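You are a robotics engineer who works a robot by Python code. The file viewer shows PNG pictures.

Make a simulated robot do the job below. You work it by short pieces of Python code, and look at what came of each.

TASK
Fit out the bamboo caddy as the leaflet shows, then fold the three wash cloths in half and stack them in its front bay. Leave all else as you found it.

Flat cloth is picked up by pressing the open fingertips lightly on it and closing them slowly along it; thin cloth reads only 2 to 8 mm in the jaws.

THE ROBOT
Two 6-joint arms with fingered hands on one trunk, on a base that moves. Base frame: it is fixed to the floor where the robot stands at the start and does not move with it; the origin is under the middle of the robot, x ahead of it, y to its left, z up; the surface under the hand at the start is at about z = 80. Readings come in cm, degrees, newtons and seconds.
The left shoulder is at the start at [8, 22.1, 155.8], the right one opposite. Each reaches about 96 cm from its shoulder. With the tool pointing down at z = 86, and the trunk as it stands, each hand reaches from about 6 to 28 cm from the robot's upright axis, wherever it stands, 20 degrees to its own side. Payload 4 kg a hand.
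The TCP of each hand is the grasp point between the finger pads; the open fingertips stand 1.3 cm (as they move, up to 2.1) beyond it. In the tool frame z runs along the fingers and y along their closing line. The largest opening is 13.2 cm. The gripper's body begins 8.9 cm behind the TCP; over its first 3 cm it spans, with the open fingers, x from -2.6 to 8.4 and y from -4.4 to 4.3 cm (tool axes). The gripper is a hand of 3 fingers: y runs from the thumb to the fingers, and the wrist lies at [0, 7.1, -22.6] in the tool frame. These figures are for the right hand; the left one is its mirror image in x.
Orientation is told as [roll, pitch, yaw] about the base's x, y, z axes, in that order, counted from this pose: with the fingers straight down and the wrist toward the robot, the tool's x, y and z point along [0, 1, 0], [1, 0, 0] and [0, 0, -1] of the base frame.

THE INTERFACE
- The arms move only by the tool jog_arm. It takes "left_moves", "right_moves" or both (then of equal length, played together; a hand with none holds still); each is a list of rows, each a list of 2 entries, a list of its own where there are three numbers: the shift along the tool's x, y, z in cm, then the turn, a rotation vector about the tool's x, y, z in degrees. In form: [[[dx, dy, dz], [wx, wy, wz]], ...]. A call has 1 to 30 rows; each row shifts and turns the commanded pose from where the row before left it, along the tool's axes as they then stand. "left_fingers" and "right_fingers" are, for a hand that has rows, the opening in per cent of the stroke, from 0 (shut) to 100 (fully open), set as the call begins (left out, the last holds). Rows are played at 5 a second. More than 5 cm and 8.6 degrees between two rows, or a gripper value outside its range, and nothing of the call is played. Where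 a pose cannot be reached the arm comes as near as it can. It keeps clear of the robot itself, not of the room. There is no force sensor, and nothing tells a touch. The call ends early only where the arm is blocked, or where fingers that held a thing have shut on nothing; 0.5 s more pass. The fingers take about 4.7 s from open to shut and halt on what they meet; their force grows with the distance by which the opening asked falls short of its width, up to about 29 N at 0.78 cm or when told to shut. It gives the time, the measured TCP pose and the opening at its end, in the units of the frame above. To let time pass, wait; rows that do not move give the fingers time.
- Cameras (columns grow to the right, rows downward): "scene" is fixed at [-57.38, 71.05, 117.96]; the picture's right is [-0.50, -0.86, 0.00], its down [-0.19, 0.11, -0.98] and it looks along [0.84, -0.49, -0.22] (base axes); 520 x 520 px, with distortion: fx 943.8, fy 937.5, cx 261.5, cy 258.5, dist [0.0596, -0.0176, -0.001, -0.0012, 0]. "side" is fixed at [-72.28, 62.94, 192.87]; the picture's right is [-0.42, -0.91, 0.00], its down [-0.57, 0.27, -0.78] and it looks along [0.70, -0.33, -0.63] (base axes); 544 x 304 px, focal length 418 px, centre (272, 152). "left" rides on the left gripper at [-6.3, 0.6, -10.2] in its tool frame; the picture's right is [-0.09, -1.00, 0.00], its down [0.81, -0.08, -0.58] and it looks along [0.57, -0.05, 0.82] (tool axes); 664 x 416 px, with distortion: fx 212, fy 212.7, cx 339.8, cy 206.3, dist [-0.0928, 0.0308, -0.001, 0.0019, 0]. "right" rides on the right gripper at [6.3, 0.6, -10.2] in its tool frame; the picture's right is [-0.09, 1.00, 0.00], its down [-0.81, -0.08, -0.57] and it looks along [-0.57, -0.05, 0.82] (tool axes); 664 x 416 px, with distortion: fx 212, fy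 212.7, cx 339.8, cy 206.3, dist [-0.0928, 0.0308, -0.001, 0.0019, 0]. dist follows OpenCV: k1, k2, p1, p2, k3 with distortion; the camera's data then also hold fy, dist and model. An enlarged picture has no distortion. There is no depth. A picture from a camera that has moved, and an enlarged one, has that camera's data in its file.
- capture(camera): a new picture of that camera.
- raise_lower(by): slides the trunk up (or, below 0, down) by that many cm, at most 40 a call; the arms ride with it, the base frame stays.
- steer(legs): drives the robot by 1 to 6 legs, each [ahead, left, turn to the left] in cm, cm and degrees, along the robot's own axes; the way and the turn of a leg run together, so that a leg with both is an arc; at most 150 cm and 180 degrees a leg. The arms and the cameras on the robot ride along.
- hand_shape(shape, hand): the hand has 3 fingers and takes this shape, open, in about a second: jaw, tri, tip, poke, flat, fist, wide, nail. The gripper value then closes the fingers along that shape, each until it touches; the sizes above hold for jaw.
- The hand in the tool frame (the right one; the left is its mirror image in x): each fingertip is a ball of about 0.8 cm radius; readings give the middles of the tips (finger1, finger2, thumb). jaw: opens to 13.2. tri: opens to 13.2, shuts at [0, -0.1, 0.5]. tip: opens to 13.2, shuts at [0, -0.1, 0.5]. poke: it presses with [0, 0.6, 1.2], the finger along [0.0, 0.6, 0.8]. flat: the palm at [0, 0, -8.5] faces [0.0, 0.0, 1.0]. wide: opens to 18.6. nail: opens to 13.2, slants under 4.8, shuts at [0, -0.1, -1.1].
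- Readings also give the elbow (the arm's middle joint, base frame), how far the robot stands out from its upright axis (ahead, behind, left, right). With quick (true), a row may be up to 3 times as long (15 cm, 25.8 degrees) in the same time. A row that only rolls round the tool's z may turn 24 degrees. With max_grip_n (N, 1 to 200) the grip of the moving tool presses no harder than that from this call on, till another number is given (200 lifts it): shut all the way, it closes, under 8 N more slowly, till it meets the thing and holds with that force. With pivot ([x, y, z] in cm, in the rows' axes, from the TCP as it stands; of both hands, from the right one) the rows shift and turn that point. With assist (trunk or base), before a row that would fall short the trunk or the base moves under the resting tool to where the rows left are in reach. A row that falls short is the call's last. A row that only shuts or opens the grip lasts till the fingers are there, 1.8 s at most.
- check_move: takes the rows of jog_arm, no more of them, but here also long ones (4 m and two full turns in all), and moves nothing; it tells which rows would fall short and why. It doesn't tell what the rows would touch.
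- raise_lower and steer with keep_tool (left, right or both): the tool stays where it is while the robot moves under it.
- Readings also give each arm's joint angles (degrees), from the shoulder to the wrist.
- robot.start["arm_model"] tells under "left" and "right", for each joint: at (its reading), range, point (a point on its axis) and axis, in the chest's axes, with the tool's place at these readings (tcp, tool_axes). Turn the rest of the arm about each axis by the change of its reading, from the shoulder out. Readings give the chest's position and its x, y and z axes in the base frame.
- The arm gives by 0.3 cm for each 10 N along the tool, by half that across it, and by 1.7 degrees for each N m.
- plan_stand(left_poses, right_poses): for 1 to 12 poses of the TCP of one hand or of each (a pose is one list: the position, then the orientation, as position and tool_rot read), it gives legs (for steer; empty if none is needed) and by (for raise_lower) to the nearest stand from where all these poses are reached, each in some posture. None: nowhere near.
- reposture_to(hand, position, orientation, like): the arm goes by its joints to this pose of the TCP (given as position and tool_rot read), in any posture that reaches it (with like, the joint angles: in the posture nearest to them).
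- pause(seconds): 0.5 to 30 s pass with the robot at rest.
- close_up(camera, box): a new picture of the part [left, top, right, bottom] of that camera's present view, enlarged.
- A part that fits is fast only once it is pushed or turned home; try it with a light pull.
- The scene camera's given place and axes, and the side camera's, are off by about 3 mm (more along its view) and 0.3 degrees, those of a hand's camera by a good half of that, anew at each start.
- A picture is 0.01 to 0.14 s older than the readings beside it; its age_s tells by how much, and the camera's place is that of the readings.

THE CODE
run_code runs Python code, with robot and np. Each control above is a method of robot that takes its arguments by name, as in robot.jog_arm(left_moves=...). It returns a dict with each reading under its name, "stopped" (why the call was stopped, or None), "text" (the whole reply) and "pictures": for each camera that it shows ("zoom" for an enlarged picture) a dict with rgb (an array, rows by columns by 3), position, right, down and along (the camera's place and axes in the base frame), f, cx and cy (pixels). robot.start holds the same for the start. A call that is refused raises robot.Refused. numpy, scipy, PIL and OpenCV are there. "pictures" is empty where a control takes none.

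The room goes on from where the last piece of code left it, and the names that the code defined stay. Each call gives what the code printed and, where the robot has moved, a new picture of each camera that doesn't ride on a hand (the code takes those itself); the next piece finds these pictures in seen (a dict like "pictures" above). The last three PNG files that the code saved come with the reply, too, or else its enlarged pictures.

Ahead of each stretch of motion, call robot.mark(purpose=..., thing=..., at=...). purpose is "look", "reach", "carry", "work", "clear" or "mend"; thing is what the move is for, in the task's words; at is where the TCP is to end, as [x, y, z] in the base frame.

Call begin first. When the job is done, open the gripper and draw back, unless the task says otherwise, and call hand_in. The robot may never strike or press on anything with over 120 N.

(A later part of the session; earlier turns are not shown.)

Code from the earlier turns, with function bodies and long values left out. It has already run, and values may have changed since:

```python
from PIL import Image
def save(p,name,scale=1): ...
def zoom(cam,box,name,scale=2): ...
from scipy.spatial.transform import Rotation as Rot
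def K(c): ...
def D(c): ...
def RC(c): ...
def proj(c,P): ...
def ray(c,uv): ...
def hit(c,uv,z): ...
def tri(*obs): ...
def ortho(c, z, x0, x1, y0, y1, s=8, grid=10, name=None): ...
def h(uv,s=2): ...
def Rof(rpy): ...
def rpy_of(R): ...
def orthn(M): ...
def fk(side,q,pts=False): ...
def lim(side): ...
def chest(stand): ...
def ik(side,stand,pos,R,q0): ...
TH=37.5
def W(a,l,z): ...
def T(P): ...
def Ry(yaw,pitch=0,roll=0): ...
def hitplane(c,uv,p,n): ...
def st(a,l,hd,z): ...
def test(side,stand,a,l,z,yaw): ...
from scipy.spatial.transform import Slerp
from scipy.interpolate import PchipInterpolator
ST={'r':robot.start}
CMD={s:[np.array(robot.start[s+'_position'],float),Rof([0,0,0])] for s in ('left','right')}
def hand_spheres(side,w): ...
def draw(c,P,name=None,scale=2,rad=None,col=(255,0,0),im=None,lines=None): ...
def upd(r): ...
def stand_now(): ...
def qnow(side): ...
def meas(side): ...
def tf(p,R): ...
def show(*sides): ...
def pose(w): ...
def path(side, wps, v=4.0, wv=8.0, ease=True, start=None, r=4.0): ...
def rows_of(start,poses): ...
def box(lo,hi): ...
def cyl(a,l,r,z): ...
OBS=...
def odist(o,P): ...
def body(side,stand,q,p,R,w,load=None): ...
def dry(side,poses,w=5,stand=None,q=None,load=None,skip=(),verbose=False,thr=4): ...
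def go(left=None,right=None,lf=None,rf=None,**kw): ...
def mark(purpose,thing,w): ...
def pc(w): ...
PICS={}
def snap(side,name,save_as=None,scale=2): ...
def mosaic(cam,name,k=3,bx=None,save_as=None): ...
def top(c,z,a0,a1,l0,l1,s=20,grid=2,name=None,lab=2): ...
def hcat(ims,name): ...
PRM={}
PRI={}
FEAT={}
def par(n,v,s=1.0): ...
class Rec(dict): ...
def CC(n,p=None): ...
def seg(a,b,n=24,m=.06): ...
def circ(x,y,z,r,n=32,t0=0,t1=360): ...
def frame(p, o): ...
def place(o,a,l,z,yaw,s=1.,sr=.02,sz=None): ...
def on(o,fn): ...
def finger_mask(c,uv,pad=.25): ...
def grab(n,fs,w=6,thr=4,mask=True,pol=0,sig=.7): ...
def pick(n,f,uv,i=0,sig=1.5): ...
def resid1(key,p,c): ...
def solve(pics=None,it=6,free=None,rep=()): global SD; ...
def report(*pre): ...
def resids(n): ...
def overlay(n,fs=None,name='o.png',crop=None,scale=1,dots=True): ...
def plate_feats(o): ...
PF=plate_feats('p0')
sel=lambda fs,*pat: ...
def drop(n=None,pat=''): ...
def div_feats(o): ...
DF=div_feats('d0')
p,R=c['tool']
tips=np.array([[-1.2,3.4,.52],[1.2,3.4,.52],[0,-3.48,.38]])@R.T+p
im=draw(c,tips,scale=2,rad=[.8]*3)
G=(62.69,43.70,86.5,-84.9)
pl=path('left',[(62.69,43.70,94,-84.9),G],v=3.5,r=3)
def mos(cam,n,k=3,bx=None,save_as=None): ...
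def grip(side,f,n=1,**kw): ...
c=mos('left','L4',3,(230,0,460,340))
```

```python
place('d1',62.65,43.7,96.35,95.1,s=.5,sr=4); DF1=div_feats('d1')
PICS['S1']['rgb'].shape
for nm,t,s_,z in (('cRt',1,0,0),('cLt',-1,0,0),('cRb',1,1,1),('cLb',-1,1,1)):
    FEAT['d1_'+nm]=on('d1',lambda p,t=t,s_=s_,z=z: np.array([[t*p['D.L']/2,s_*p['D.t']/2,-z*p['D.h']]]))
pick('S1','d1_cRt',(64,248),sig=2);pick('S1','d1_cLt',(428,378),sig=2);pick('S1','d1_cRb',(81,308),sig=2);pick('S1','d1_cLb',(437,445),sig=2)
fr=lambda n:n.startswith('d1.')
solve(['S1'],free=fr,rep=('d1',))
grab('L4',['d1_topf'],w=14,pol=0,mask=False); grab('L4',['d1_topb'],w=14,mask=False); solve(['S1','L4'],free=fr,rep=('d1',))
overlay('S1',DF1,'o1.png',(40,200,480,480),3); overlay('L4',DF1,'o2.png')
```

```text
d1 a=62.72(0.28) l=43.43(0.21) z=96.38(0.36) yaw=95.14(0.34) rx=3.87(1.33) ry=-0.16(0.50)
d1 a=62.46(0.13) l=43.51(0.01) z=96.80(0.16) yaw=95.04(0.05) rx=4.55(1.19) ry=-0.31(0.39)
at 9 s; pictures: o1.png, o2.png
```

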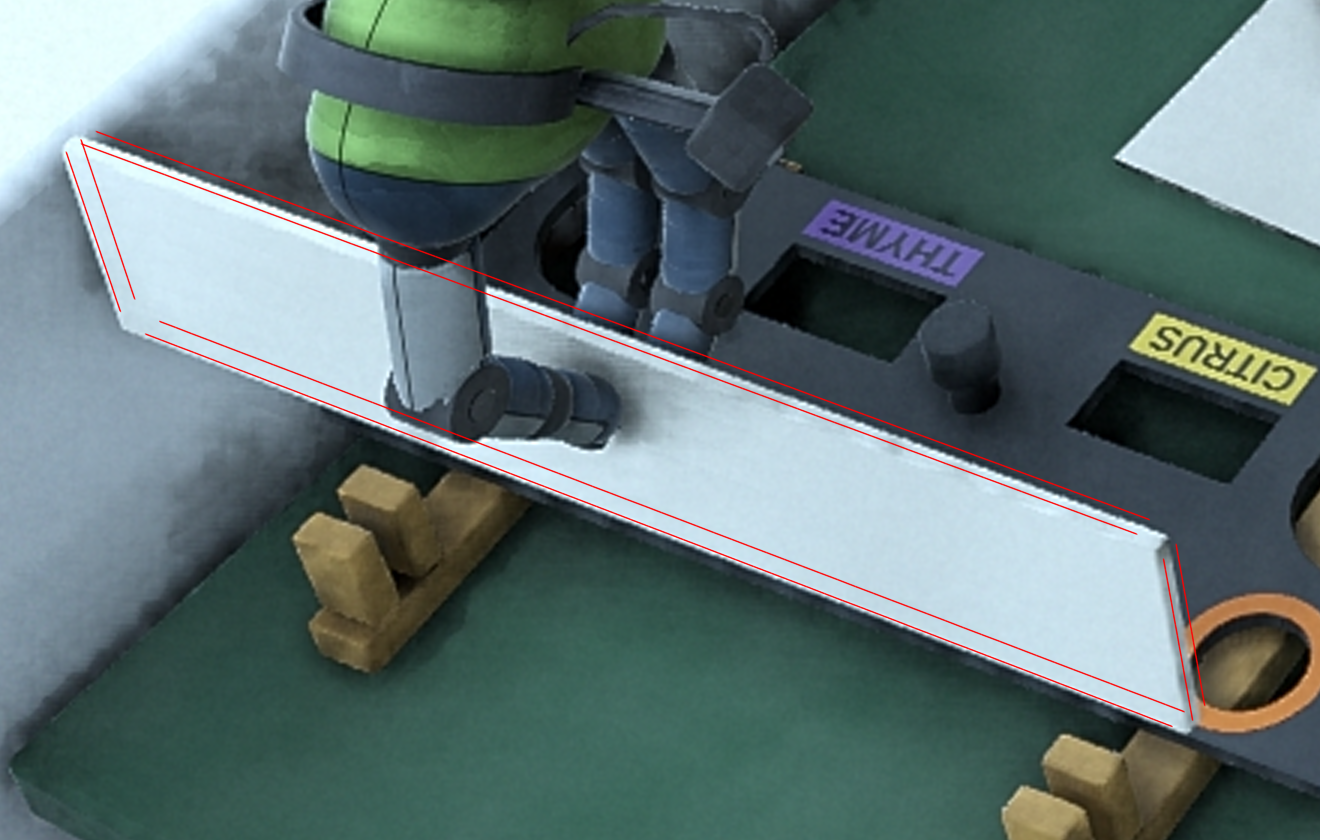

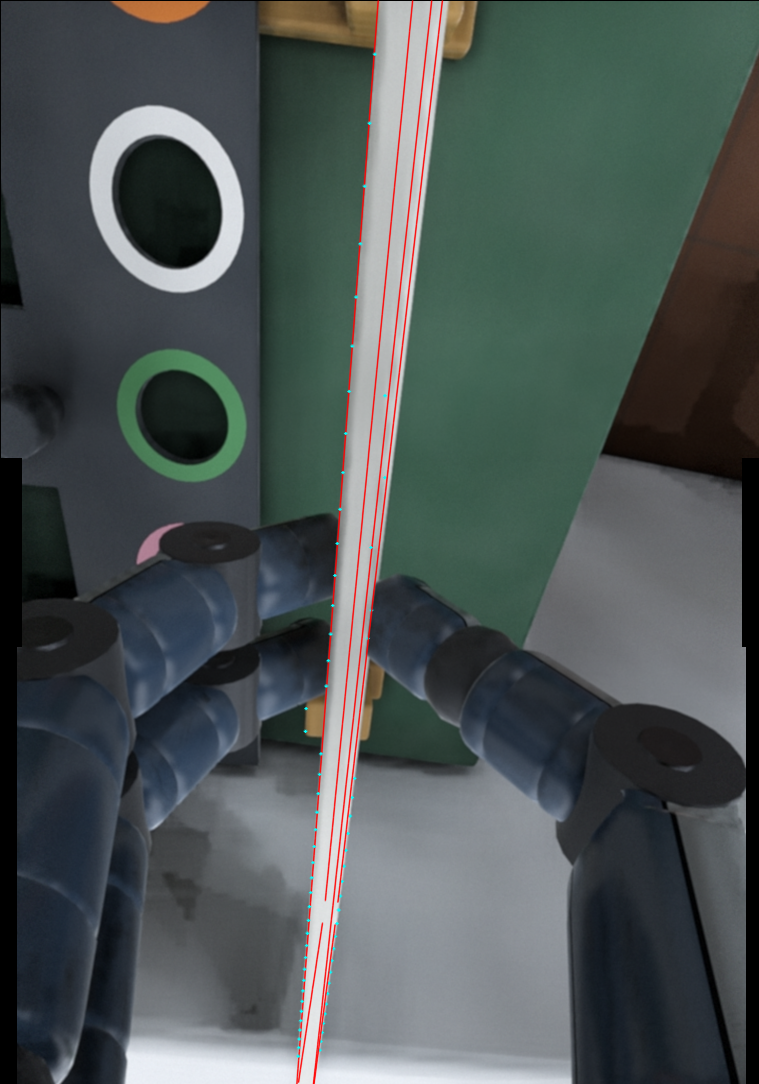

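```python
drop('L4'); drop('S1','d1_c'); PRM['d1.z']=96.4; PRM['d1.a']=62.65;PRM['d1.rx']=6
for w in (8,3):
    grab('L4',['d1_topf','d1_botb'],w=w,mask=False,sig=1); grab('S1',['d1_topf','d1_botb','d1_endRb','d1_endLf'],w=min(w,4),sig=1)
    solve(['S1','L4'],free=fr)
report('d1'); resids('L4'); resids('S1')
t,Rd=frame(PRM,'d1'); p,R=meas('left'); DH=(R.T@(t-p),R.T@Rd); print('in hand',DH[0],DH[1].round(3))
def divload():
    X=np.array([(x,0,z) for x in np.linspace(-16.6,16.6,17) for z in (-.3,-3.5,-6.7)]); return np.c_[X@DH[1].T+DH[0],np.full(len(X),.35)]
OBS['divfeet']=box((50,24,80),(77,46,84.7))
# plan: lift over the leaflet, both hands to travel poses, then drive
SB=st(8.5,-27,0,155.74); s0=stand_now()
def ride(p,R,sa,sb):
    ca,Ra=chest(sa); cb,Rb=chest(sb); M=Rb@Ra.T; return cb+M@(p-ca),M@R
for zc in (155.74,150,147):
  S=st(8.5,-27,0,zc); print('chest',zc)
  for side,w in [('left',(59.3,-46.2,86,-180)),('left',(59.3,-46.2,95,-180)),('left',(63.6,32.5,84.5,165)),('left',(65.5,-46.2,86,70)),('left',(74.2,8.3,89,120)),('left',(70,-52.4,89.5,110)),('right',(70,-58.6,89.5,90)),('right',(23.2,-58.2,88,90)),('right',(28.9,-48.2,88,120)),('right',(36.8,-65.6,89,90)),('right',(42,-14,89,150)),('right',(38,-58,104,100))]:
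    print(side,w,*test(side,S,*w))
```

```text
d1 a=62.64(0.04) l=43.52(0.01) z=96.59(0.05) yaw=94.97(0.05) rx=5.39(0.12) ry=0.01(0.30)
L4 d1_topf:42,-0.3/0.3 d1_botb:46,0.5/0.5
S1 d1_topf:58,1.5/1.5 d1_botb:60,-1.2/1.2 d1_endRb:16,-0.2/0.2 d1_endLf:16,0.0/0.2
in hand [ 0.08  0.27 -1.46] [[ 1.    0.    0.  ]
 [ 0.   -0.99  0.1 ]
 [ 0.   -0.1  -0.99]]
chest 155.74
left (59.3, -46.2, 86, -180) [-49.  43.  12. -51. -39. -94.] 0.0 [ 35. -27. 131.]
left (59.3, -46.2, 95, -180) [ -49.   28.   57.  -34.  -61. -120.] 0.0 [ 30. -21. 124.]
left (63.6, 32.5, 84.5, 165) [ 44.  42.  12.  53. -42.  84.] 1.9 [ 37.  15. 131.]
left (65.5, -46.2, 86, 70) [-35.  45.  12.  51. -50.  73.] 4.4 [ 41. -22. 132.]
left (74.2, 8.3, 89, 120) [ 20.  46.  12.  47. -60.  75.] 0.3 [ 45.   5. 133.]
left (70, -52.4, 89.5, 110) [-39.  48.  12.  47. -24. 111.] 5.3 [ 40. -24. 134.]
right (70, -58.6, 89.5, 90) [  3.  29.  45. -41. -77. -82.] 0.0 [ 38. -50. 125.]
right (23.2, -58.2, 88, 90) [ 17. -45. 114. -44. -63. -88.] 0.0 [ -6. -42. 126.]
right (28.9, -48.2, 88, 120) [-39. -39. 112. -40. -83. -72.] 0.0 [  1. -62. 124.]
right (36.8, -65.6, 89, 90) [  25.  -23.  105.  -39.  -68. -105.] 0.0 [  6. -44. 120.]
right (42, -14, 89, 150) [-64.   9.  74. -40. -87. -83.] 0.0 [ 21. -40. 119.]
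right (38, -58, 104, 100) [   5.  -27.  133.  -38.  -93. -112.] 0.0 [  3. -48. 121.]
chest 150
left (59.3, -46.2, 86, -180) [ -49.   30.   49.  -36.  -55. -116.] 0.0 [ 31. -21. 119.]
left (59.3, -46.2, 95, -180) [ -49.   26.   69.  -31.  -70. -127.] 0.0 [ 30. -20. 118.]
left (63.6, 32.5, 84.5, 165) [ 44.  36.  34.  42. -55. 100.] 0.0 [ 35.  13. 122.]
left (65.5, -46.2, 86, 70) [-34.  50.  12.  47. -57.  79.] 1.8 [ 42. -22. 129.]
left (74.2, 8.3, 89, 120) [ 20.  35.  45.  41. -75.  91.] 0.0 [ 40.   3. 121.]
left (70, -52.4, 89.5, 110) [-39.  53.  12.  39. -31. 121.] 2.7 [ 42. -25. 131.]
right (70, -58.6, 89.5, 90) [  3.  25.  61. -40. -86. -90.] 0.0 [ 36. -50. 118.]
right (23.2, -58.2, 88, 90) [ 17. -48. 125. -41. -69. -94.] 0.0 [ -8. -42. 122.]
right (28.9, -48.2, 88, 120) [-39. -41. 123. -39. -89. -78.] 0.0 [ -0. -63. 119.]
right (36.8, -65.6, 89, 90) [  25.  -24.  116.  -37.  -76. -111.] 0.0 [  6. -44. 114.]
right (42, -14, 89, 150) [-64.   8.  85. -40. -95. -89.] 0.0 [ 21. -41. 113.]
right (38, -58, 104, 100) [   5.  -24.  141.  -39. -102. -119.] 0.0 [  5. -48. 114.]
chest 147
left (59.3, -46.2, 86, -180) [ -49.   28.   57.  -34.  -61. -120.] 0.0 [ 30. -21. 116.]
left (59.3, -46.2, 95, -180) [ -49.   26.   74.  -30.  -74. -129.] 0.0 [ 30. -20. 115.]
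left (63.6, 32.5, 84.5, 165) [ 44.  33.  46.  39. -62. 107.] 0.0 [ 33.  11. 118.]
left (65.5, -46.2, 86, 70) [-34.  52.  12.  45. -61.  82.] 0.6 [ 43. -23. 127.]
left (74.2, 8.3, 89, 120) [ 20.  33.  53.  40. -80.  95.] 0.0 [ 39.   3. 118.]
left (70, -52.4, 89.5, 110) [-39.  55.  12.  35. -34. 125.] 1.5 [ 42. -26. 129.]
right (70, -58.6, 89.5, 90) [  3.  25.  67. -40. -90. -93.] 0.0 [ 36. -50. 115.]
right (23.2, -58.2, 88, 90) [ 17. -50. 130. -40. -72. -97.] 0.0 [ -9. -42. 120.]
right (28.9, -48.2, 88, 120) [-39. -43. 128. -39. -93. -80.] 0.0 [ -1. -63. 117.]
right (36.8, -65.6, 89, 90) [  25.  -25.  121.  -36.  -80. -114.] 0.0 [  6. -44. 111.]
right (42, -14, 89, 150) [-64.   8.  90. -40. -99. -93.] 0.0 [ 21. -41. 110.]
right (38, -58, 104, 100) [   5.  -22.  145.  -40. -107. -123.] 0.0 [  6. -48. 111.]
at 9 s; pictures: none, as the robot has not moved
```

```python
SB=st(7,-28,-10,149); SBh=st(7,-28,-10,155.74); s0=stand_now()
tr=tf(*ride(*pose((34,-60,101.5,112)),SB,s0)); print(tr)
pr=path('right',[(24,-56,102,0),tuple(tr[:4])],r=8)
qr=dry('right',pr,w=13,verbose=True)
pl=path('left',[(61,43.5,104,-92)],v=1.0)
ql=dry('left',pl,w=.3,load=divload())
print(robot.check_move(right_moves=rows_of(CMD['right'],pr))['text'])
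# the drive itself
for t in np.linspace(0,1,6):
    S=tuple(np.array(s0)*(1-t)+np.array(SBh)*t) if t<1 else SB
    for side,ps,q,ld,w in (('left',pl,ql,divload(),.3),('right',pr,qr,None,13)):
        p,R=ride(*ps[-1],s0,S); print('%.1f'%t,tf(p,R)[:4],end=' '); dry(side,[(p,R)],w=w,stand=S,q=q,load=ld,thr=8)
```

```text
[  9.17 -40.66 108.24  84.5    0.     0.  ]
0 [ 27.03 -62.52  95.99 -34.85   0.     0.  ] [  10.   42.   34.   -9. -115.  -14.] 0.39
1 [ 26.57 -61.53  96.9  -29.54   0.     0.  ] [  10.   43.   32.  -12. -115.  -19.] 1.61
2 [ 25.91 -60.11  98.21 -21.97   0.     0.  ] [   8.   44.   29.  -17. -115.  -26.] 3.3
3 [ 25.23 -58.69  99.49 -14.39   0.     0.  ] [   7.   46.   26.  -21. -115.  -33.] 4.95
4 [ 24.39 -57.29 100.6   -6.81   0.     0.  ] [   6.   46.   25.  -25. -115.  -40.] 6.56
5 [ 23.4  -55.89 101.53   0.77   0.     0.  ] [   5.   14.   85.  -32. -115.  -58.] 4.74
6 [ 22.29 -54.5  102.35   8.34   0.     0.  ] [   4.   10.   92.  -35. -115.  -66.] 4.15
7 [ 21.11 -53.12 103.07  15.92   0.     0.  ] [   3.    8.   98.  -38. -115.  -73.] 3.35
8 [ 19.85 -51.74 103.71  23.5    0.     0.  ] [   2.    5.  102.  -40. -115.  -81.] 2.4
9 [ 18.55 -50.36 104.29  31.08   0.     0.  ] [   1.    2.  107.  -42. -115.  -87.] 1.35
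10 [ 17.22 -48.98 104.85  38.66   0.     0.  ] [  -1.   -0.  111.  -44. -115.  -94.] 0.24
11 [ 15.89 -47.61 105.41  46.23   0.     0.  ] [  -2.   -4.  116.  -44. -112. -100.] 0.0
12 [ 14.56 -46.23 105.97  53.81   0.     0.  ] [  -2.   -8.  121.  -43. -109. -105.] 0.0
13 [ 13.23 -44.86 106.53  61.39   0.     0.  ] [  -3.  -12.  126.  -41. -105. -111.] 0.0
14 [ 11.9  -43.48 107.09  68.97   0.     0.  ] [  -3.  -16.  131.  -40. -101. -116.] 0.0
15 [ 10.57 -42.1  107.65  76.54   0.     0.  ] [  -4.  -20.  135.  -37.  -97. -121.] 0.0
16 [  9.63 -41.14 108.04  81.85   0.     0.  ] [  -4.  -23.  138.  -36.  -94. -125.] 0.0
17 [  9.17 -40.66 108.24  84.5    0.     0.  ] [  -4.  -25.  139.  -35.  -92. -127.] 0.0
right n 18 ikerr 6.56 margin (0.0, 4, 0) maxdq 60 qend [  -4.  -25.  139.  -35.  -92. -127.] {}
left n 12 ikerr 0.00 margin (31.5, 4, 11) maxdq 2 qend [  68.   15.   91.  -33.  -84. -125.] {'parapet': (1.9, 0, 78)}
right hand would fall short: row 1, 2, 3, 4, 5, 6, 7, 8, 9, 10, 11, 12, 13, 14, 15 (row 1: joint 5 at its end (1 is at the shoulder); short by 0.7 cm and 2.0 degrees; another posture of the arm reaches the last pose; with assist the robot looks for a place from which the rows are in reach)
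right fingertips at the last pose, as now bent (base frame): [[26.9, -21.1, 107.9], [28.9, -19.9, 107.9], [35.8, -33.1, 107.9]]
0.0 [ 61.   43.5 104.  -92. ] left n 1 ikerr 0.00 margin (31.5, 4, 0) maxdq 0 qend [  68.   15.   91.  -33.  -84. -125.] {'parapet': (3.5, 0, 80)}
0.0 [  9.17 -40.66 108.24  84.5 ] right n 1 ikerr 0.00 margin (7.8, 2, 0) maxdq 0 qend [  -4.  -25.  139.  -35.  -92. -127.] {}
0.2 [ 57.97  43.51 104.   -86.5 ] left n 1 ikerr 0.00 margin (31.5, 4, 0) maxdq 0 qend [  68.   15.   91.  -33.  -84. -125.] {'parapet': (6.6, 0, 80)}
0.2 [ 14.44 -45.23 108.24  90.  ] right n 1 ikerr 0.00 margin (7.8, 2, 0) maxdq 0 qend [  -4.  -25.  139.  -35.  -92. -127.] {}
0.4 [ 54.42  43.07 104.   -81.  ] left n 1 ikerr 0.00 margin (31.5, 4, 0) maxdq 0 qend [  68.   15.   91.  -33.  -84. -125.] {}
0.4 [ 19.6  -49.44 108.24  95.5 ] right n 1 ikerr 0.00 margin (7.8, 2, 0) maxdq 0 qend [  -4.  -25.  139.  -35.  -92. -127.] {}
0.6 [ 50.39  42.13 104.   -75.5 ] left n 1 ikerr 0.00 margin (31.5, 4, 0) maxdq 0 qend [  68.   15.   91.  -33.  -84. -125.] {}
0.6 [ 24.6  -53.29 108.24 101.  ] right n 1 ikerr 0.00 margin (7.8, 2, 0) maxdq 0 qend [  -4.  -25.  139.  -35.  -92. -127.] {}
0.8 [ 45.94  40.65 104.   -70.  ] left n 1 ikerr 0.00 margin (31.5, 4, 0) maxdq 0 qend [  68.   15.   91.  -33.  -84. -125.] {}
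0.8 [ 29.41 -56.8  108.24 106.5 ] right n 1 ikerr 0.00 margin (7.8, 2, 0) maxdq 0 qend [  -4.  -25.  139.  -35.  -92. -127.] {}
1.0 [ 41.11  38.58  97.26 -64.5 ] left n 1 ikerr 0.00 margin (31.5, 4, 0) maxdq 0 qend [  68.   15.   91.  -33.  -84. -125.] {'divfeet': (7.0, 0, 80)}
1.0 [ 34.  -60.  101.5 112. ] right n 1 ikerr 0.00 margin (7.8, 2, 0) maxdq 0 qend [  -4.  -25.  139.  -35.  -92. -127.] {}
at 9 s; pictures: scene, side
```

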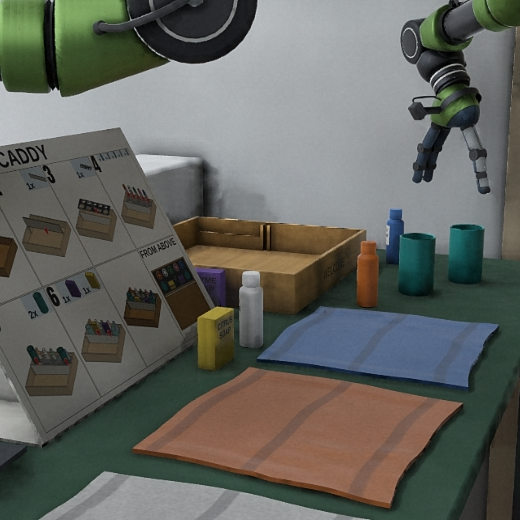

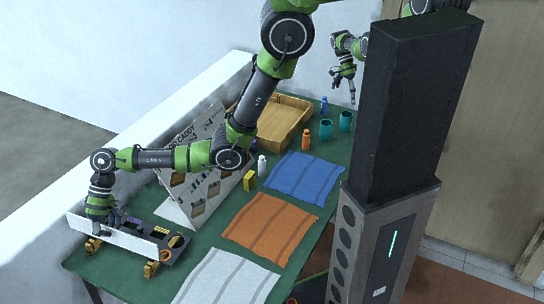

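```python
def wfk(side,stand,q):
    c,Rc=chest(stand); p,R=fk(side,q); return c+Rc@p,Rc@R
def retime(P,start,v=4.2,wv=8.0):
    P=[start]+P
    d=[max(np.linalg.norm(b[0]-a[0])/v,np.degrees(Rot.from_matrix(a[1].T@b[1]).magnitude())/wv,1e-6) for a,b in zip(P[:-1],P[1:])]
    s=np.r_[0,np.cumsum(d)]; n=int(np.ceil(s[-1]+2)); wt=np.ones(n)
    if n>=4: wt[[0,-1]]=.35; wt[[1,-2]]=.7
    ss=np.minimum(np.cumsum(wt)/wt.sum()*s[-1],s[-1]); sl=Slerp(s,Rot.from_matrix([x[1] for x in P])); X=np.array([x[0] for x in P])
    return [(np.array([np.interp(x,s,X[:,k]) for k in range(3)]),sl(x).as_matrix()) for x in ss]
def jpath(side,targets,stand=None,start=None,q=None,v=4.2,wv=8.0):
    # targets: list of (waypoint, q guess); smooth joint-space curve through them
    stand=stand or stand_now(); start=start or tuple(CMD[side]); q0,_=ik(side,stand,*start,qnow(side) if q is None else q); Q=[q0]
    for w,g in targets:
        qq,e=ik(side,stand,*pose(w),np.array(g,float) if g is not None else Q[-1]); Q.append(qq)
        if e>.05: print('target short',w,e,qq)
    Q=np.array(Q); s=np.r_[0,np.cumsum(np.linalg.norm(np.diff(Q,axis=0)*[1,1,1,.4,.4,.4],axis=1))]
    f=PchipInterpolator(s,Q) if len(Q)>2 else (lambda x: Q[0]+(Q[1]-Q[0])*x/s[-1])
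    P=[wfk(side,stand,f(x)) for x in np.linspace(0,s[-1],120)[1:-1]]+[pose(targets[-1][0])]
    return retime(P,start,v,wv)
pr=jpath('right',[(tuple(tr[:4]),qr)])
dry('right',pr,w=13,verbose=True)
print(robot.check_move(right_moves=rows_of(CMD['right'],pr))['text'])
```

```text
0 [ 27.58 -62.73  95.16 -35.1   -1.17   0.76] [  11.   41.   34.   -8. -113.  -14.] 0.0
1 [ 28.13 -62.07  94.53 -30.27  -3.49   2.03] [  10.   38.   39.   -9. -112.  -19.] 0.0
2 [ 28.71 -60.95  93.83 -23.22  -6.67   3.29] [   9.   34.   45.  -11. -111.  -26.] 0.0
3 [ 29.02 -59.65  93.38 -15.97  -9.62   3.93] [   8.   30.   52.  -13. -110.  -33.] 0.0
4 [ 29.05 -58.2   93.16  -8.48 -12.23   3.98] [   7.   26.   58.  -14. -109.  -40.] 0.0
5 [ 28.8  -56.63  93.16  -0.75 -14.41   3.52] [   6.   22.   65.  -16. -107.  -47.] 0.0
6 [ 28.26 -54.96  93.38   7.2  -16.05   2.62] [   6.   18.   71.  -18. -106.  -54.] 0.0
7 [ 27.43 -53.24  93.81  15.32 -17.09   1.42] [   5.   14.   78.  -19. -105.  -61.] 0.0
8 [ 26.32 -51.5   94.45  23.55 -17.48   0.03] [   4.    9.   84.  -21. -103.  -68.] 0.0
9 [ 24.94 -49.78  95.3   31.79 -17.2   -1.36] [   3.    5.   91.  -23. -102.  -75.] 0.0
10 [ 23.3  -48.11  96.37  39.93 -16.25  -2.61] [   2.    1.   98.  -24. -101.  -82.] 0.0
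11 [ 21.43 -46.52  97.66  47.91 -14.67  -3.56] [  1.  -3. 104. -26. -99. -89.] 0.0
12 [ 19.34 -45.05  99.2   55.66 -12.52  -4.08] [  0.  -7. 111. -28. -98. -97.] 0.0
13 [ 17.05 -43.71 100.99  63.15  -9.89  -4.07] [  -1.  -12.  118.  -29.  -97. -104.] 0.0
14 [ 14.6  -42.53 103.06  70.37  -6.89  -3.44] [  -2.  -16.  125.  -31.  -95. -111.] 0.0
15 [ 12.01 -41.52 105.42  77.37  -3.61  -2.14] [  -3.  -20.  132.  -33.  -94. -119.] 0.0
16 [ 10.13 -40.92 107.26  82.14  -1.21  -0.8 ] [  -3.  -23.  137.  -34.  -93. -124.] 0.0
17 [  9.17 -40.66 108.24  84.5    0.     0.  ] [  -4.  -25.  139.  -35.  -92. -127.] 0.0
right n 18 ikerr 0.00 margin (1.6, 4, 0) maxdq 7 qend [  -4.  -25.  139.  -35.  -92. -127.] {'blue': (3.3, 2, 22), 'cup2': (1.1, 6, 23)}
every row is in reach
right fingertips at the last pose, as now bent (base frame): [[26.9, -21.1, 107.9], [28.9, -19.9, 107.9], [35.8, -33.1, 107.9]]
at 9 s; pictures: scene, side
```

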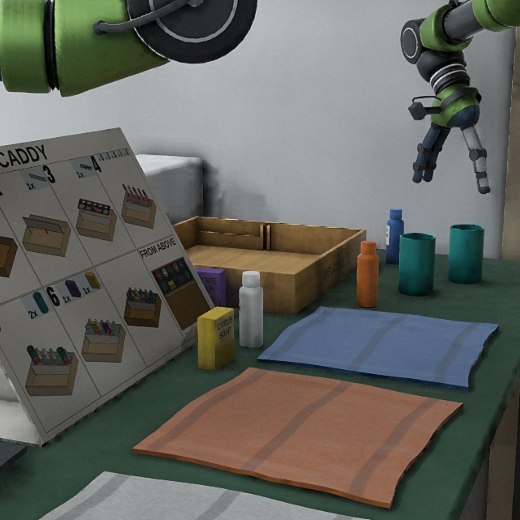

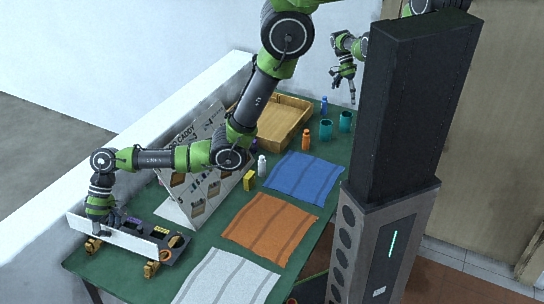

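```python
pr=jpath('right',[((28,-55,101,7,-22,3),(6,20,75,-18,-108,-54)),(tuple(tr[:4]),qr)])
dry('right',pr,w=13,thr=7)
ck=robot.check_move(right_moves=rows_of(CMD['right'],pr))['text']; print(ck)
if 'every row' in ck:
    mark('carry','divider',(59.3,-46.2,86.2))
    go(left=pl,right=pr); show()
    def drive(a,l,hd,**kw):
        s=stand_now(); d=W(a,l,0)[:2]-np.array(s[:2]); th=hd+TH-s[2]; t=np.radians(th)
        ang=-np.radians(s[2])-t/2; u=np.array([[np.cos(ang),-np.sin(ang)],[np.sin(ang),np.cos(ang)]])@d/np.sinc(t/2/np.pi)
        r=upd(robot.steer(legs=[[float(u[0]),float(u[1]),float(th)]],**kw)); sync(); return r
    def sync():
        for s in CMD: CMD[s]=list(meas(s))
    r=drive(7,-28,-10); print(r['text']); show()
```

```text
target short (28, -55, 101, 7, -22, 3) 0.08508677622069467 [   8.14   15.06   87.63  -14.21 -115.    -58.91]
right n 19 ikerr 0.00 margin (0.0, 4, 5) maxdq 9 qend [  -4.  -25.  139.  -35.  -92. -127.] {'wall': (4.3, 0, 27), 'blue': (4.8, 0, 21), 'cup2': (5.3, 0, 23)}
every row is in reach
right fingertips at the last pose, as now bent (base frame): [[26.9, -21.1, 107.8], [28.9, -19.8, 107.8], [35.8, -33.1, 107.9]]
left meas [ 60.84  43.55 104.11 -92.1   -0.1   -0.3 ] cmd [ 61.   43.5 104.  -92.    0.    0. ] w 0.26 q [  67.8   15.    91.9  -33.2  -84.  -125.7]
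right meas [  8.99 -40.63 108.33  84.4    0.1   -0.1 ] cmd [  9.17 -40.66 108.24  84.5    0.     0.  ] w 13.18 q [  -3.4  -25.5  139.8  -34.4  -91.9 -126.6]
t 14.0 stopped None stand [ -0.18   0.38 155.74] -37.5
time: 16.9
left_position: [9.39, 55.43, 104.07]
left_tool_rot: [-0.3, -0.1, -27.3]
left_grip_width: 0.19
left_shape: jaw
left_fingertips: [[-1.2, 0.88, 0.5], [1.17, 0.81, 0.46], [0.01, -0.83, 0.28]]
left_joint angles: [67.8, 14.9, 0.0, 91.9, -33.2, -84.0, -125.7]
left_elbow: [18.7, 18.4, 120.5]
right_position: [63.47, -27.3, 108.33]
right_tool_rot: [-0.1, 0.1, 149.2]
right_grip_width: 13.18
right_shape: jaw
right_fingertips: [[1.11, 7.44, 0.46], [-1.16, 7.39, 0.5], [0.0, -7.48, 0.35]]
right_joint angles: [-3.4, -25.5, 0.0, 139.8, -34.4, -91.9, -126.5]
right_elbow: [29.2, -40.6, 120.3]
trunk travel left (down, up): [-81.0, 3.0]
robot x, y, heading: [22.8, -18.07, 27.1]
stands out: [37.0, 29.0, 77.0, 34.0]
chest position: [22.89, -17.91, 155.74]
chest axes: [[0.8886, 0.4587, -0.0004], [-0.4587, 0.8886, -0.0017], [-0.0004, 0.0017, 1.0]]
left meas [ 41.19  38.26 104.07 -64.8   -0.1   -0.3 ] cmd [ 41.19  38.26 104.07 -64.8   -0.1   -0.3 ] w 0.19 q [  67.8   14.9   91.9  -33.2  -84.  -125.7]
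right meas [ 33.73 -60.3  108.33 111.7    0.1   -0.1 ] cmd [ 33.73 -60.3  108.33 111.7    0.1   -0.1 ] w 13.18 q [  -3.4  -25.5  139.8  -34.4  -91.9 -126.5]
t 16.9 stopped None stand [  6.76 -28.05 155.74] -10.2
at 17 s; pictures: scene, side
```

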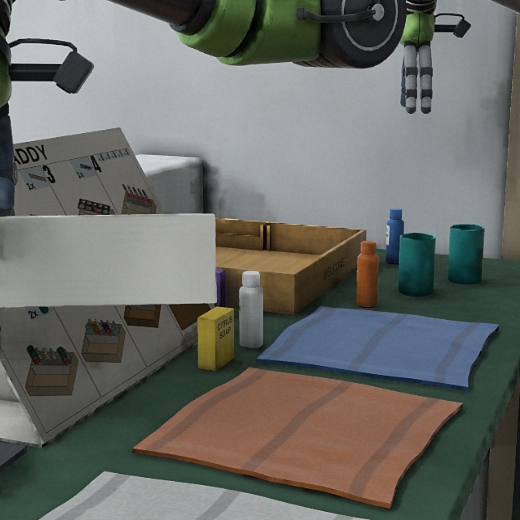

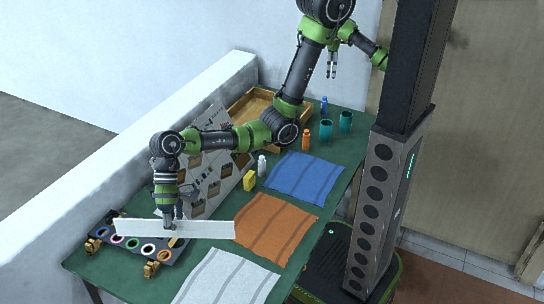

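```python
c=mos('right','R1',3,(60,0,620,340),'m1.png'); print(c['rgb'].shape)
c=mos('side','S2',4,(60,50,390,304),'m2.png')
c=mos('scene','C1',3,(0,0,520,330)); c=mos('left','L5',3,(150,0,664,340),'m3.png')
```

```text
(1095, 1796, 3)
at 17 s; pictures: m1.png, m2.png, m3.png
```

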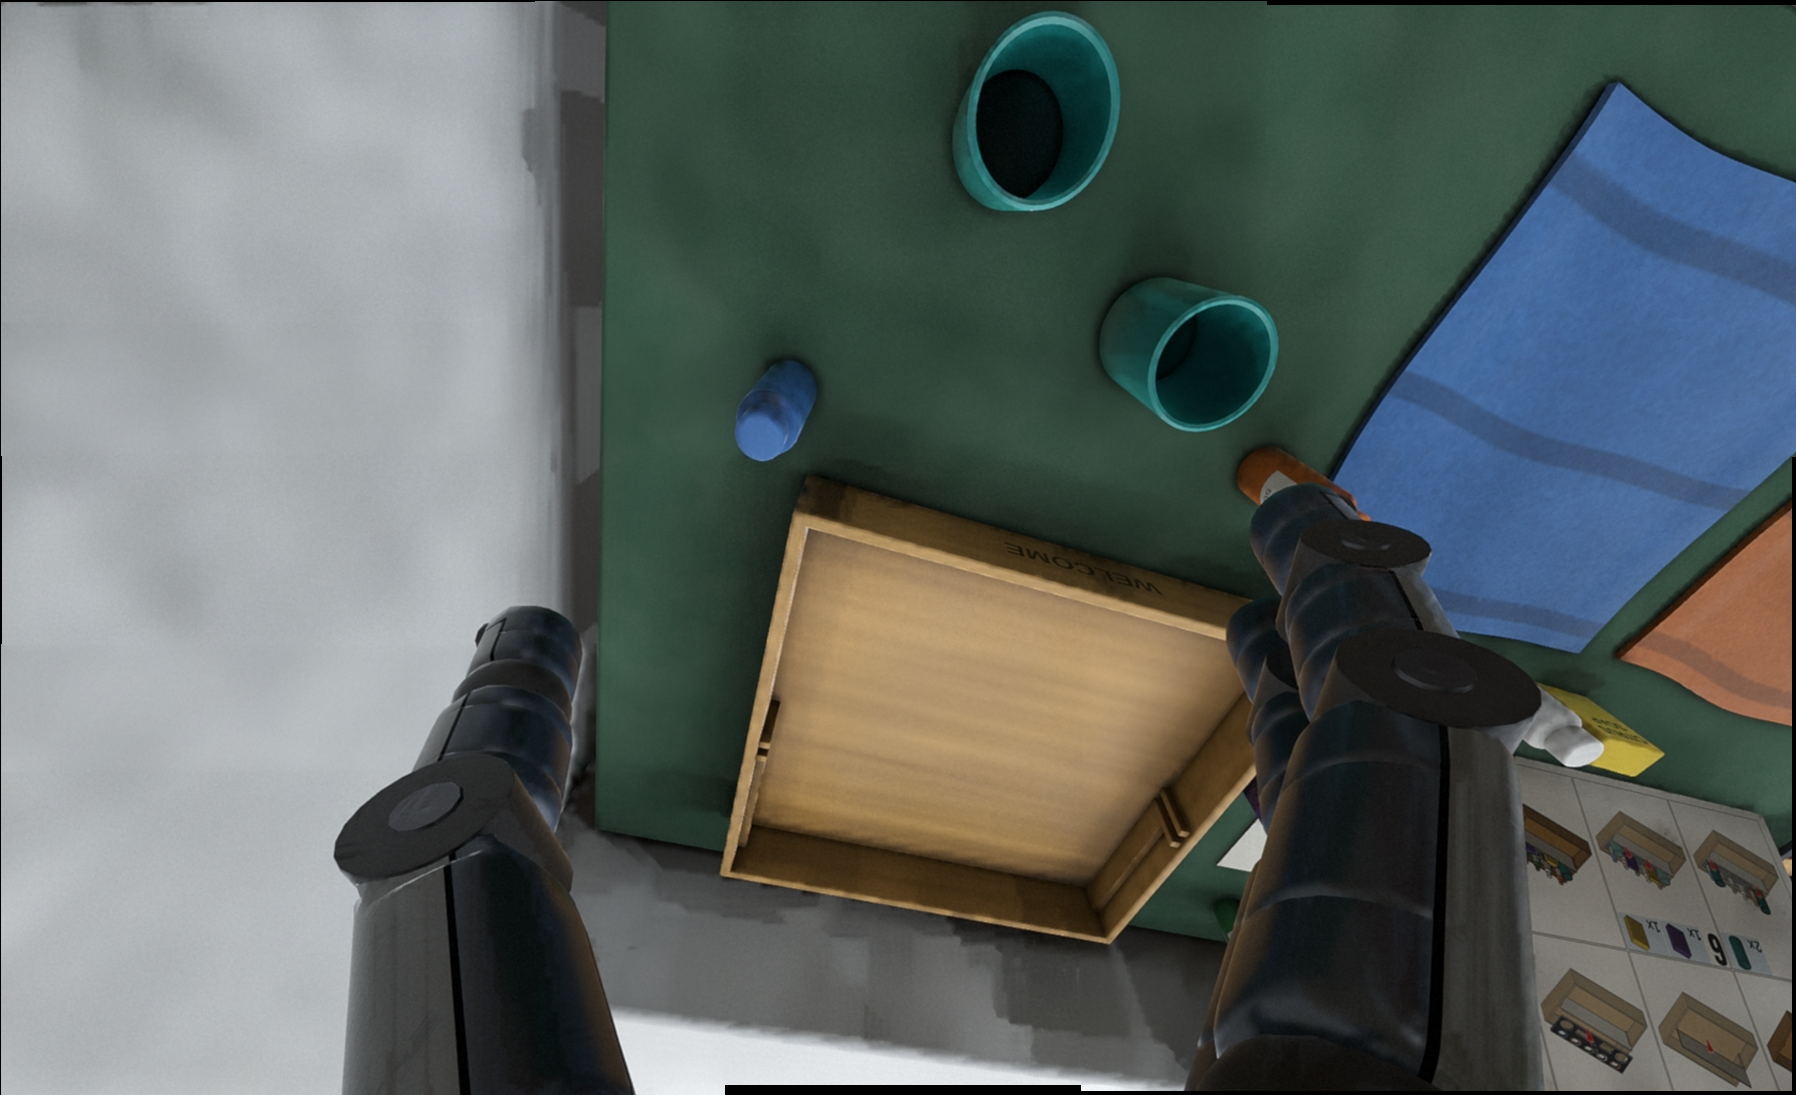

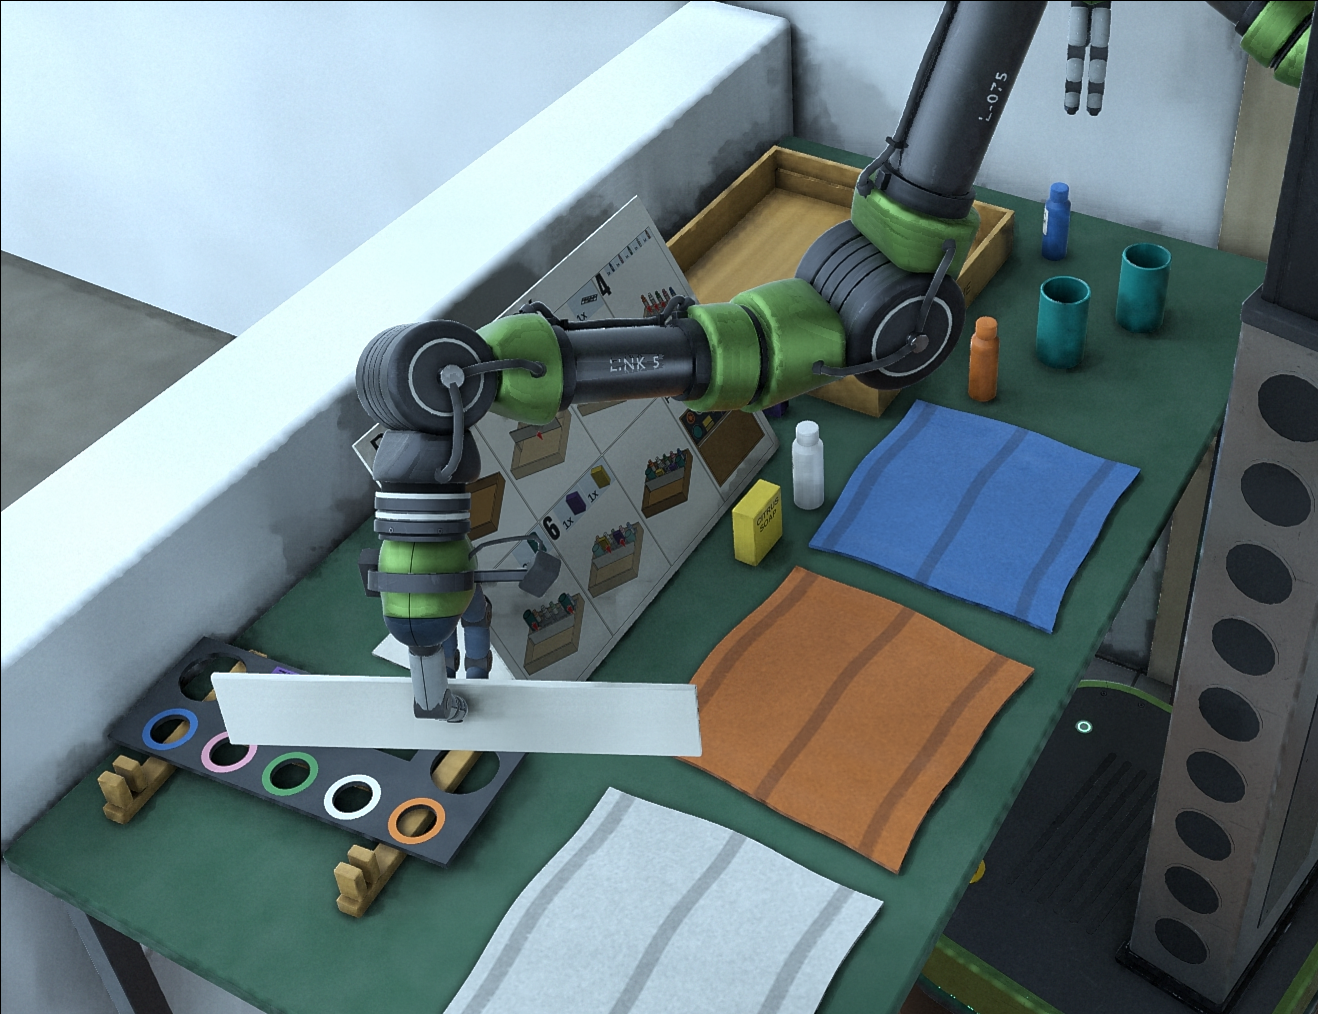

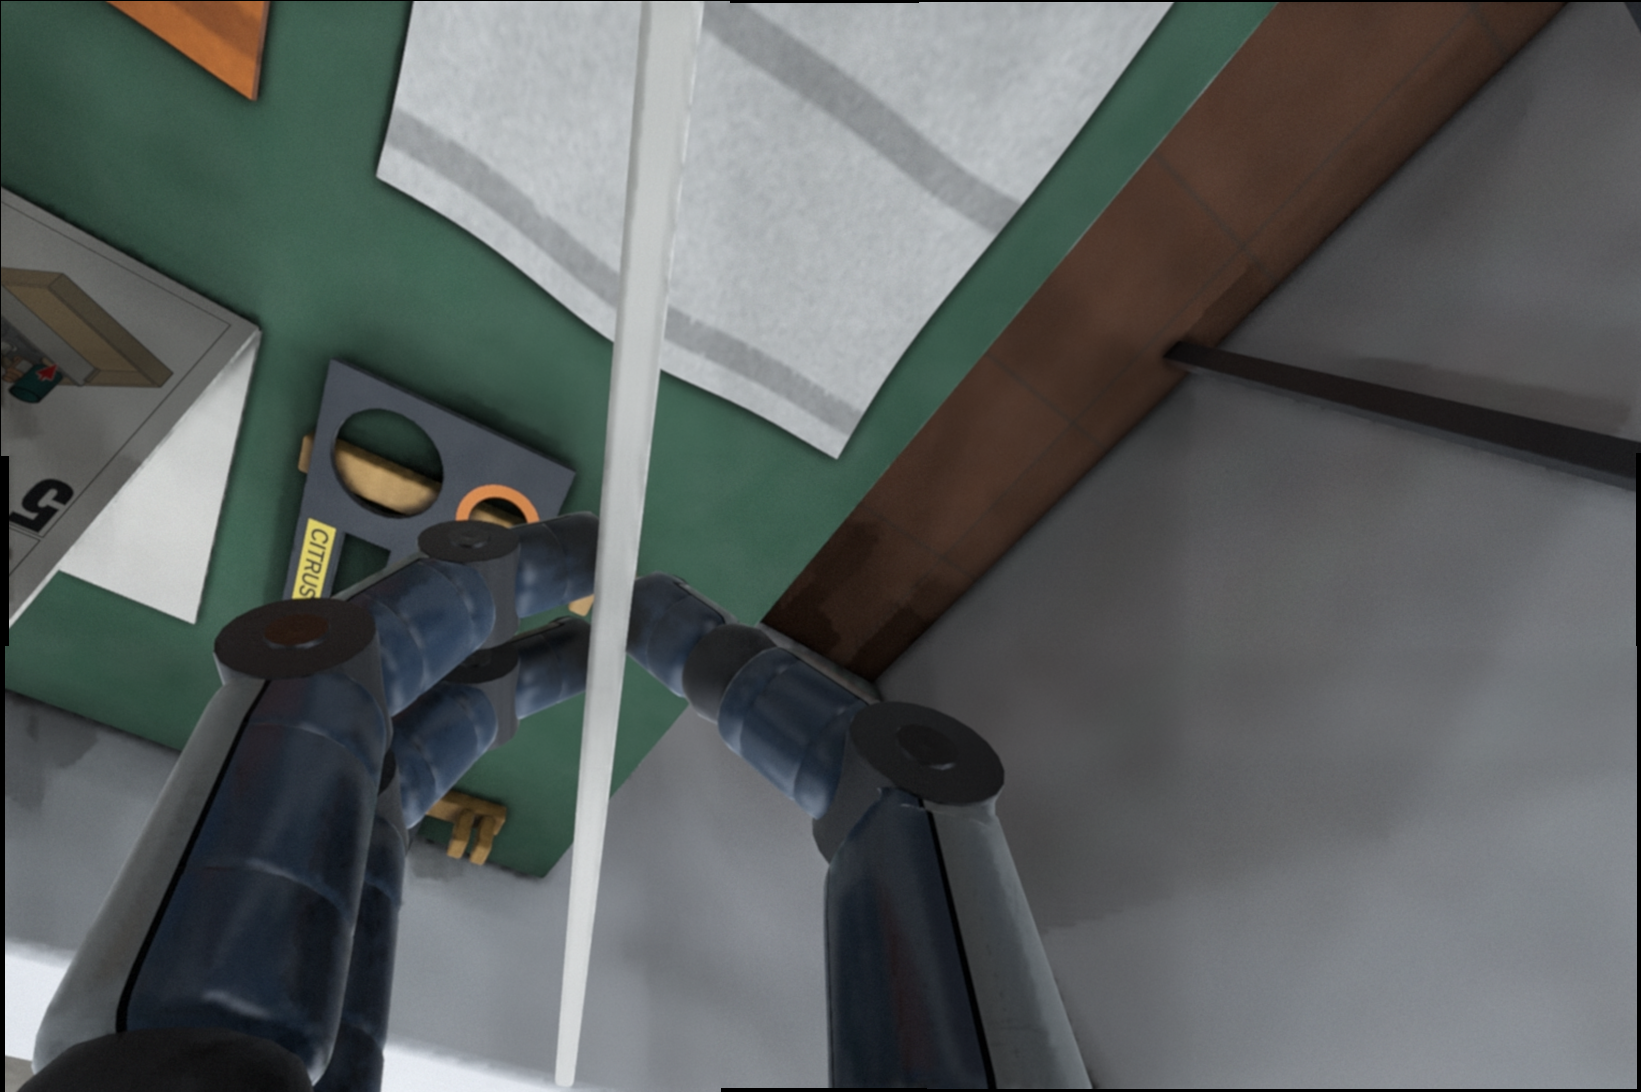

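```python
def lift(by,**kw):
    r=upd(robot.raise_lower(by=float(by),**kw)); sync(); return r
lift(-6.7); show()
c=mos('right','R2',5,(230,130,470,330),'m1.png'); print(c['rgb'].shape)
c=CC('L5'); print('left wall',T(hit(c,(880,680),0)),T(hit(c,(1560,5),0)),'leg',T(hit(c,(1175,355),0)))
c=CC('R1'); print('green',T(hit(c,(1228,910),80.5)))
OBS['green']=cyl(74,-15,1.6,90); OBS['wallL']=box((-50,62,0),(100,80,99))
pl=path('left',[(36,15,101,-95),(38,-14,101,-138),(54,-34,101,-172)],r=12,v=3.6,wv=6)
dry('left',pl,w=.3,load=divload(),thr=8,verbose=True)
```

```text
left meas [ 41.27  38.18  97.44 -64.8   -0.1   -0.3 ] cmd [ 41.27  38.18  97.44 -64.8   -0.1   -0.3 ] w 0.19 q [  67.7   14.9   92.1  -33.2  -84.1 -125.8]
right meas [ 33.78 -60.29 101.68 111.7    0.1   -0.1 ] cmd [ 33.78 -60.29 101.68 111.7    0.1   -0.1 ] w 13.18 q [  -3.6  -25.5  140.   -34.4  -92.1 -126.6]
t 18.3 stopped None stand [  6.83 -28.13 149.  ] -10.2
(1045, 1284, 3)
left wall [ 79.41 128.22   0.  ] [-44.51 126.7    0.  ] leg [  5.31 122.7    0.  ]
green [ 73.73 -14.11  80.5 ]
0 [ 41.    36.99  97.62 -66.35  -0.09  -0.28] [  67.   13.   94.  -33.  -84. -127.] 0.0
1 [ 40.46  34.61  97.99 -69.44  -0.08  -0.25] [  66.    9.  100.  -32.  -85. -130.] 0.0
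2 [ 39.69  31.22  98.51 -73.87  -0.07  -0.21] [  65.    4.  107.  -31.  -85. -133.] 0.0
3 [ 38.91  27.82  99.03 -78.29  -0.06  -0.17] [  63.   -1.  114.  -29.  -85. -136.] 0.0
4 [ 38.16  24.42  99.54 -82.74  -0.04  -0.12] [  61.   -6.  120.  -28.  -85. -139.] 0.0
5 [ 37.53  20.99  99.99 -87.3   -0.03  -0.08] [  59.  -11.  126.  -27.  -85. -141.] 0.0
6 [ 37.06  17.52 100.36 -92.01  -0.02  -0.05] [  56.  -16.  131.  -26.  -84. -142.] 0.0
7 [ 36.77  14.02 100.64 -96.87  -0.01  -0.03] [  51.  -21.  135.  -26.  -83. -142.] 0.0
8 [  36.64   10.51  100.83 -101.85   -0.     -0.01] [  45.  -26.  139.  -26.  -82. -140.] 0.0
9 [  36.65    7.    100.95 -106.93   -0.     -0.  ] [  37.  -30.  141.  -28.  -82. -138.] 0.0
10 [  36.8     3.48  101.   -112.09   -0.     -0.  ] [  28.  -33.  143.  -30.  -83. -133.] 0.0
11 [  37.04   -0.03  101.   -117.29    0.      0.  ] [  16.  -35.  144.  -33.  -85. -127.] 0.0
12 [  37.33   -3.54  101.   -122.51    0.      0.  ] [   4.  -36.  144.  -35.  -88. -122.] 0.0
13 [  37.84   -7.02  101.   -127.75    0.      0.  ] [  -7.  -34.  143.  -37.  -92. -117.] 0.0
14 [  38.65  -10.44  101.   -132.99    0.      0.  ] [ -17.  -32.  142.  -38.  -96. -115.] 0.0
15 [  39.81  -13.77  101.   -138.2     0.      0.  ] [ -23.  -28.  140.  -39.  -98. -115.] 0.0
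16 [  41.29  -16.96  101.   -143.3     0.      0.  ] [ -28.  -23.  137.  -39.  -99. -117.] 0.0
17 [  43.06  -20.    101.   -148.27    0.      0.  ] [ -31.  -19.  134.  -38.  -99. -119.] 0.0
18 [  45.1   -22.86  101.   -153.07    0.      0.  ] [ -32.  -14.  130.  -37.  -98. -122.] 0.0
19 [  47.29  -25.62  101.   -157.75    0.      0.  ] [ -33.   -9.  126.  -36.  -96. -126.] 0.0
20 [  49.49  -28.37  101.   -162.42    0.      0.  ] [ -33.   -5.  122.  -34.  -94. -129.] 0.0
21 [  51.69  -31.11  101.   -167.09    0.      0.  ] [ -33.   -0.  117.  -32.  -92. -132.] 0.0
22 [  53.23  -33.04  101.   -170.36    0.      0.  ] [ -33.    3.  113.  -31.  -90. -134.] 0.0
23 [  54.  -34.  101. -172.    0.    0.] [ -34.    5.  111.  -30.  -89. -135.] 0.0
left n 24 ikerr 0.00 margin (3.0, 2, 12) maxdq 12 qend [ -34.    5.  111.  -30.  -89. -135.] {'leaflet': (1.8, 5, 80), 'white': (5.4, 14, 65), 'divfeet': (7.3, 0, 80)}
at 18 s; pictures: scene, side, m1.png
```

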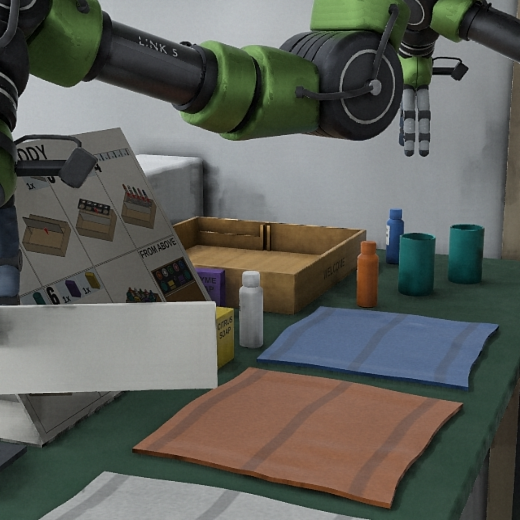

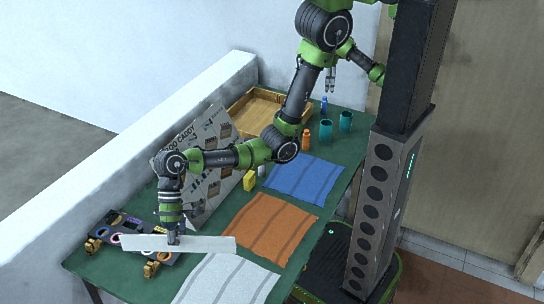

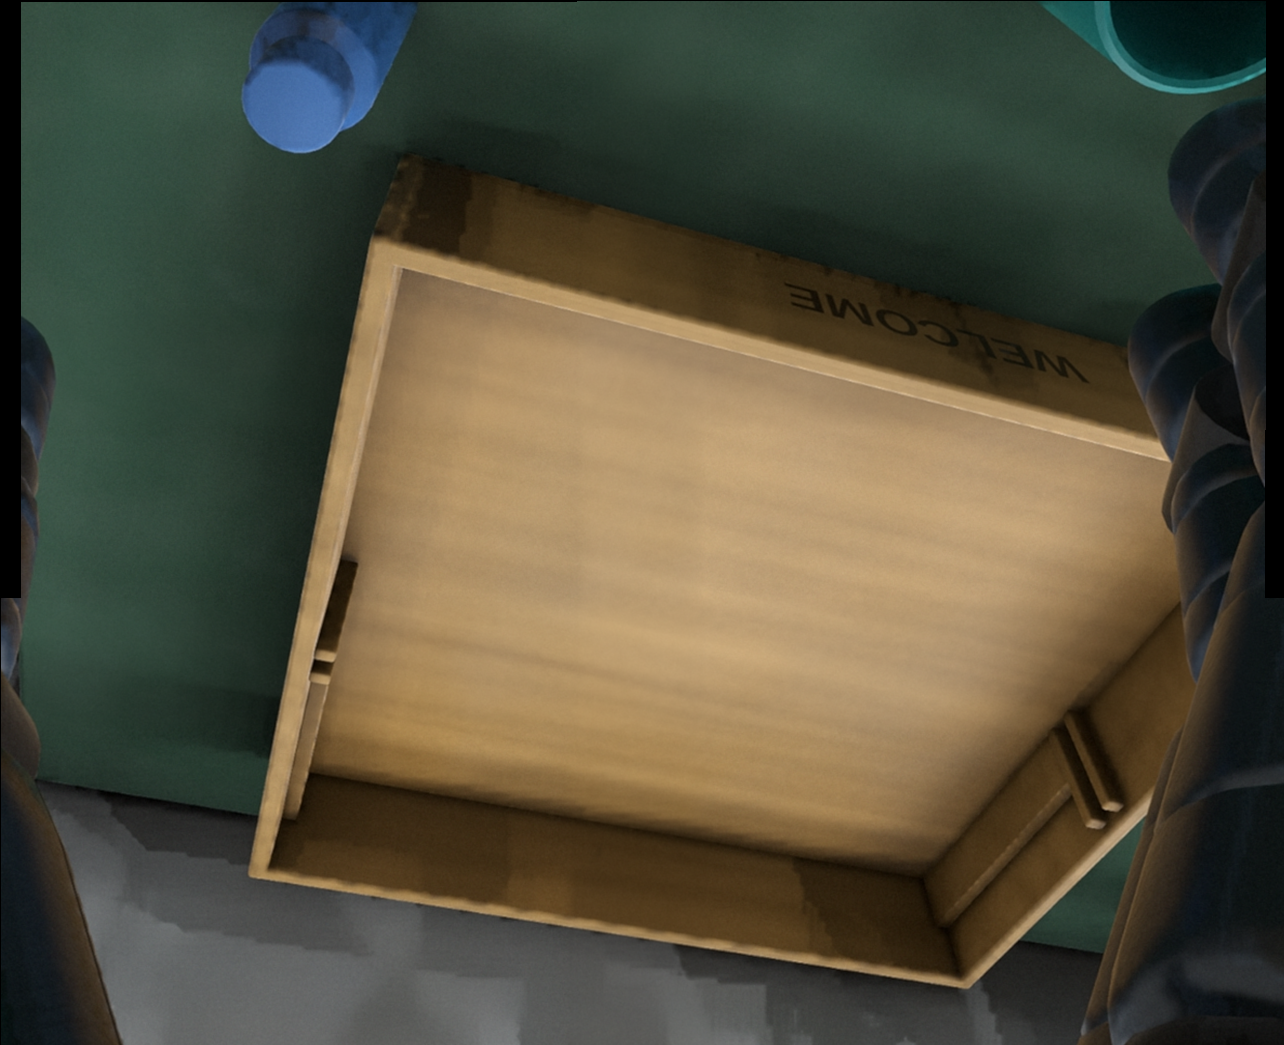

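```python
del OBS['wallL']; OBS['green']=cyl(73.7,-14,1.6,90)
pl=path('left',[(45,26,115,-92),(53,-2,116.5,-140),(56,-30,108,-172)],r=10,v=3.8,wv=6.5)
dry('left',pl,w=.3,load=divload(),thr=8)
ck=robot.check_move(left_moves=rows_of(CMD['left'],pl))['text']; print(ck)
```

```text
left n 23 ikerr 0.00 margin (3.6, 4, 12) maxdq 7 qend [ -27.    8.  120.  -27.  -97. -146.] {'leaflet': (1.6, 6, 80)}
every row is in reach
left fingertips at the last pose, as now bent (base frame): [[61.2, 10.5, 107.4], [62.9, 8.8, 107.4], [63.2, 10.8, 107.6]]
at 18 s; pictures: scene, side
```

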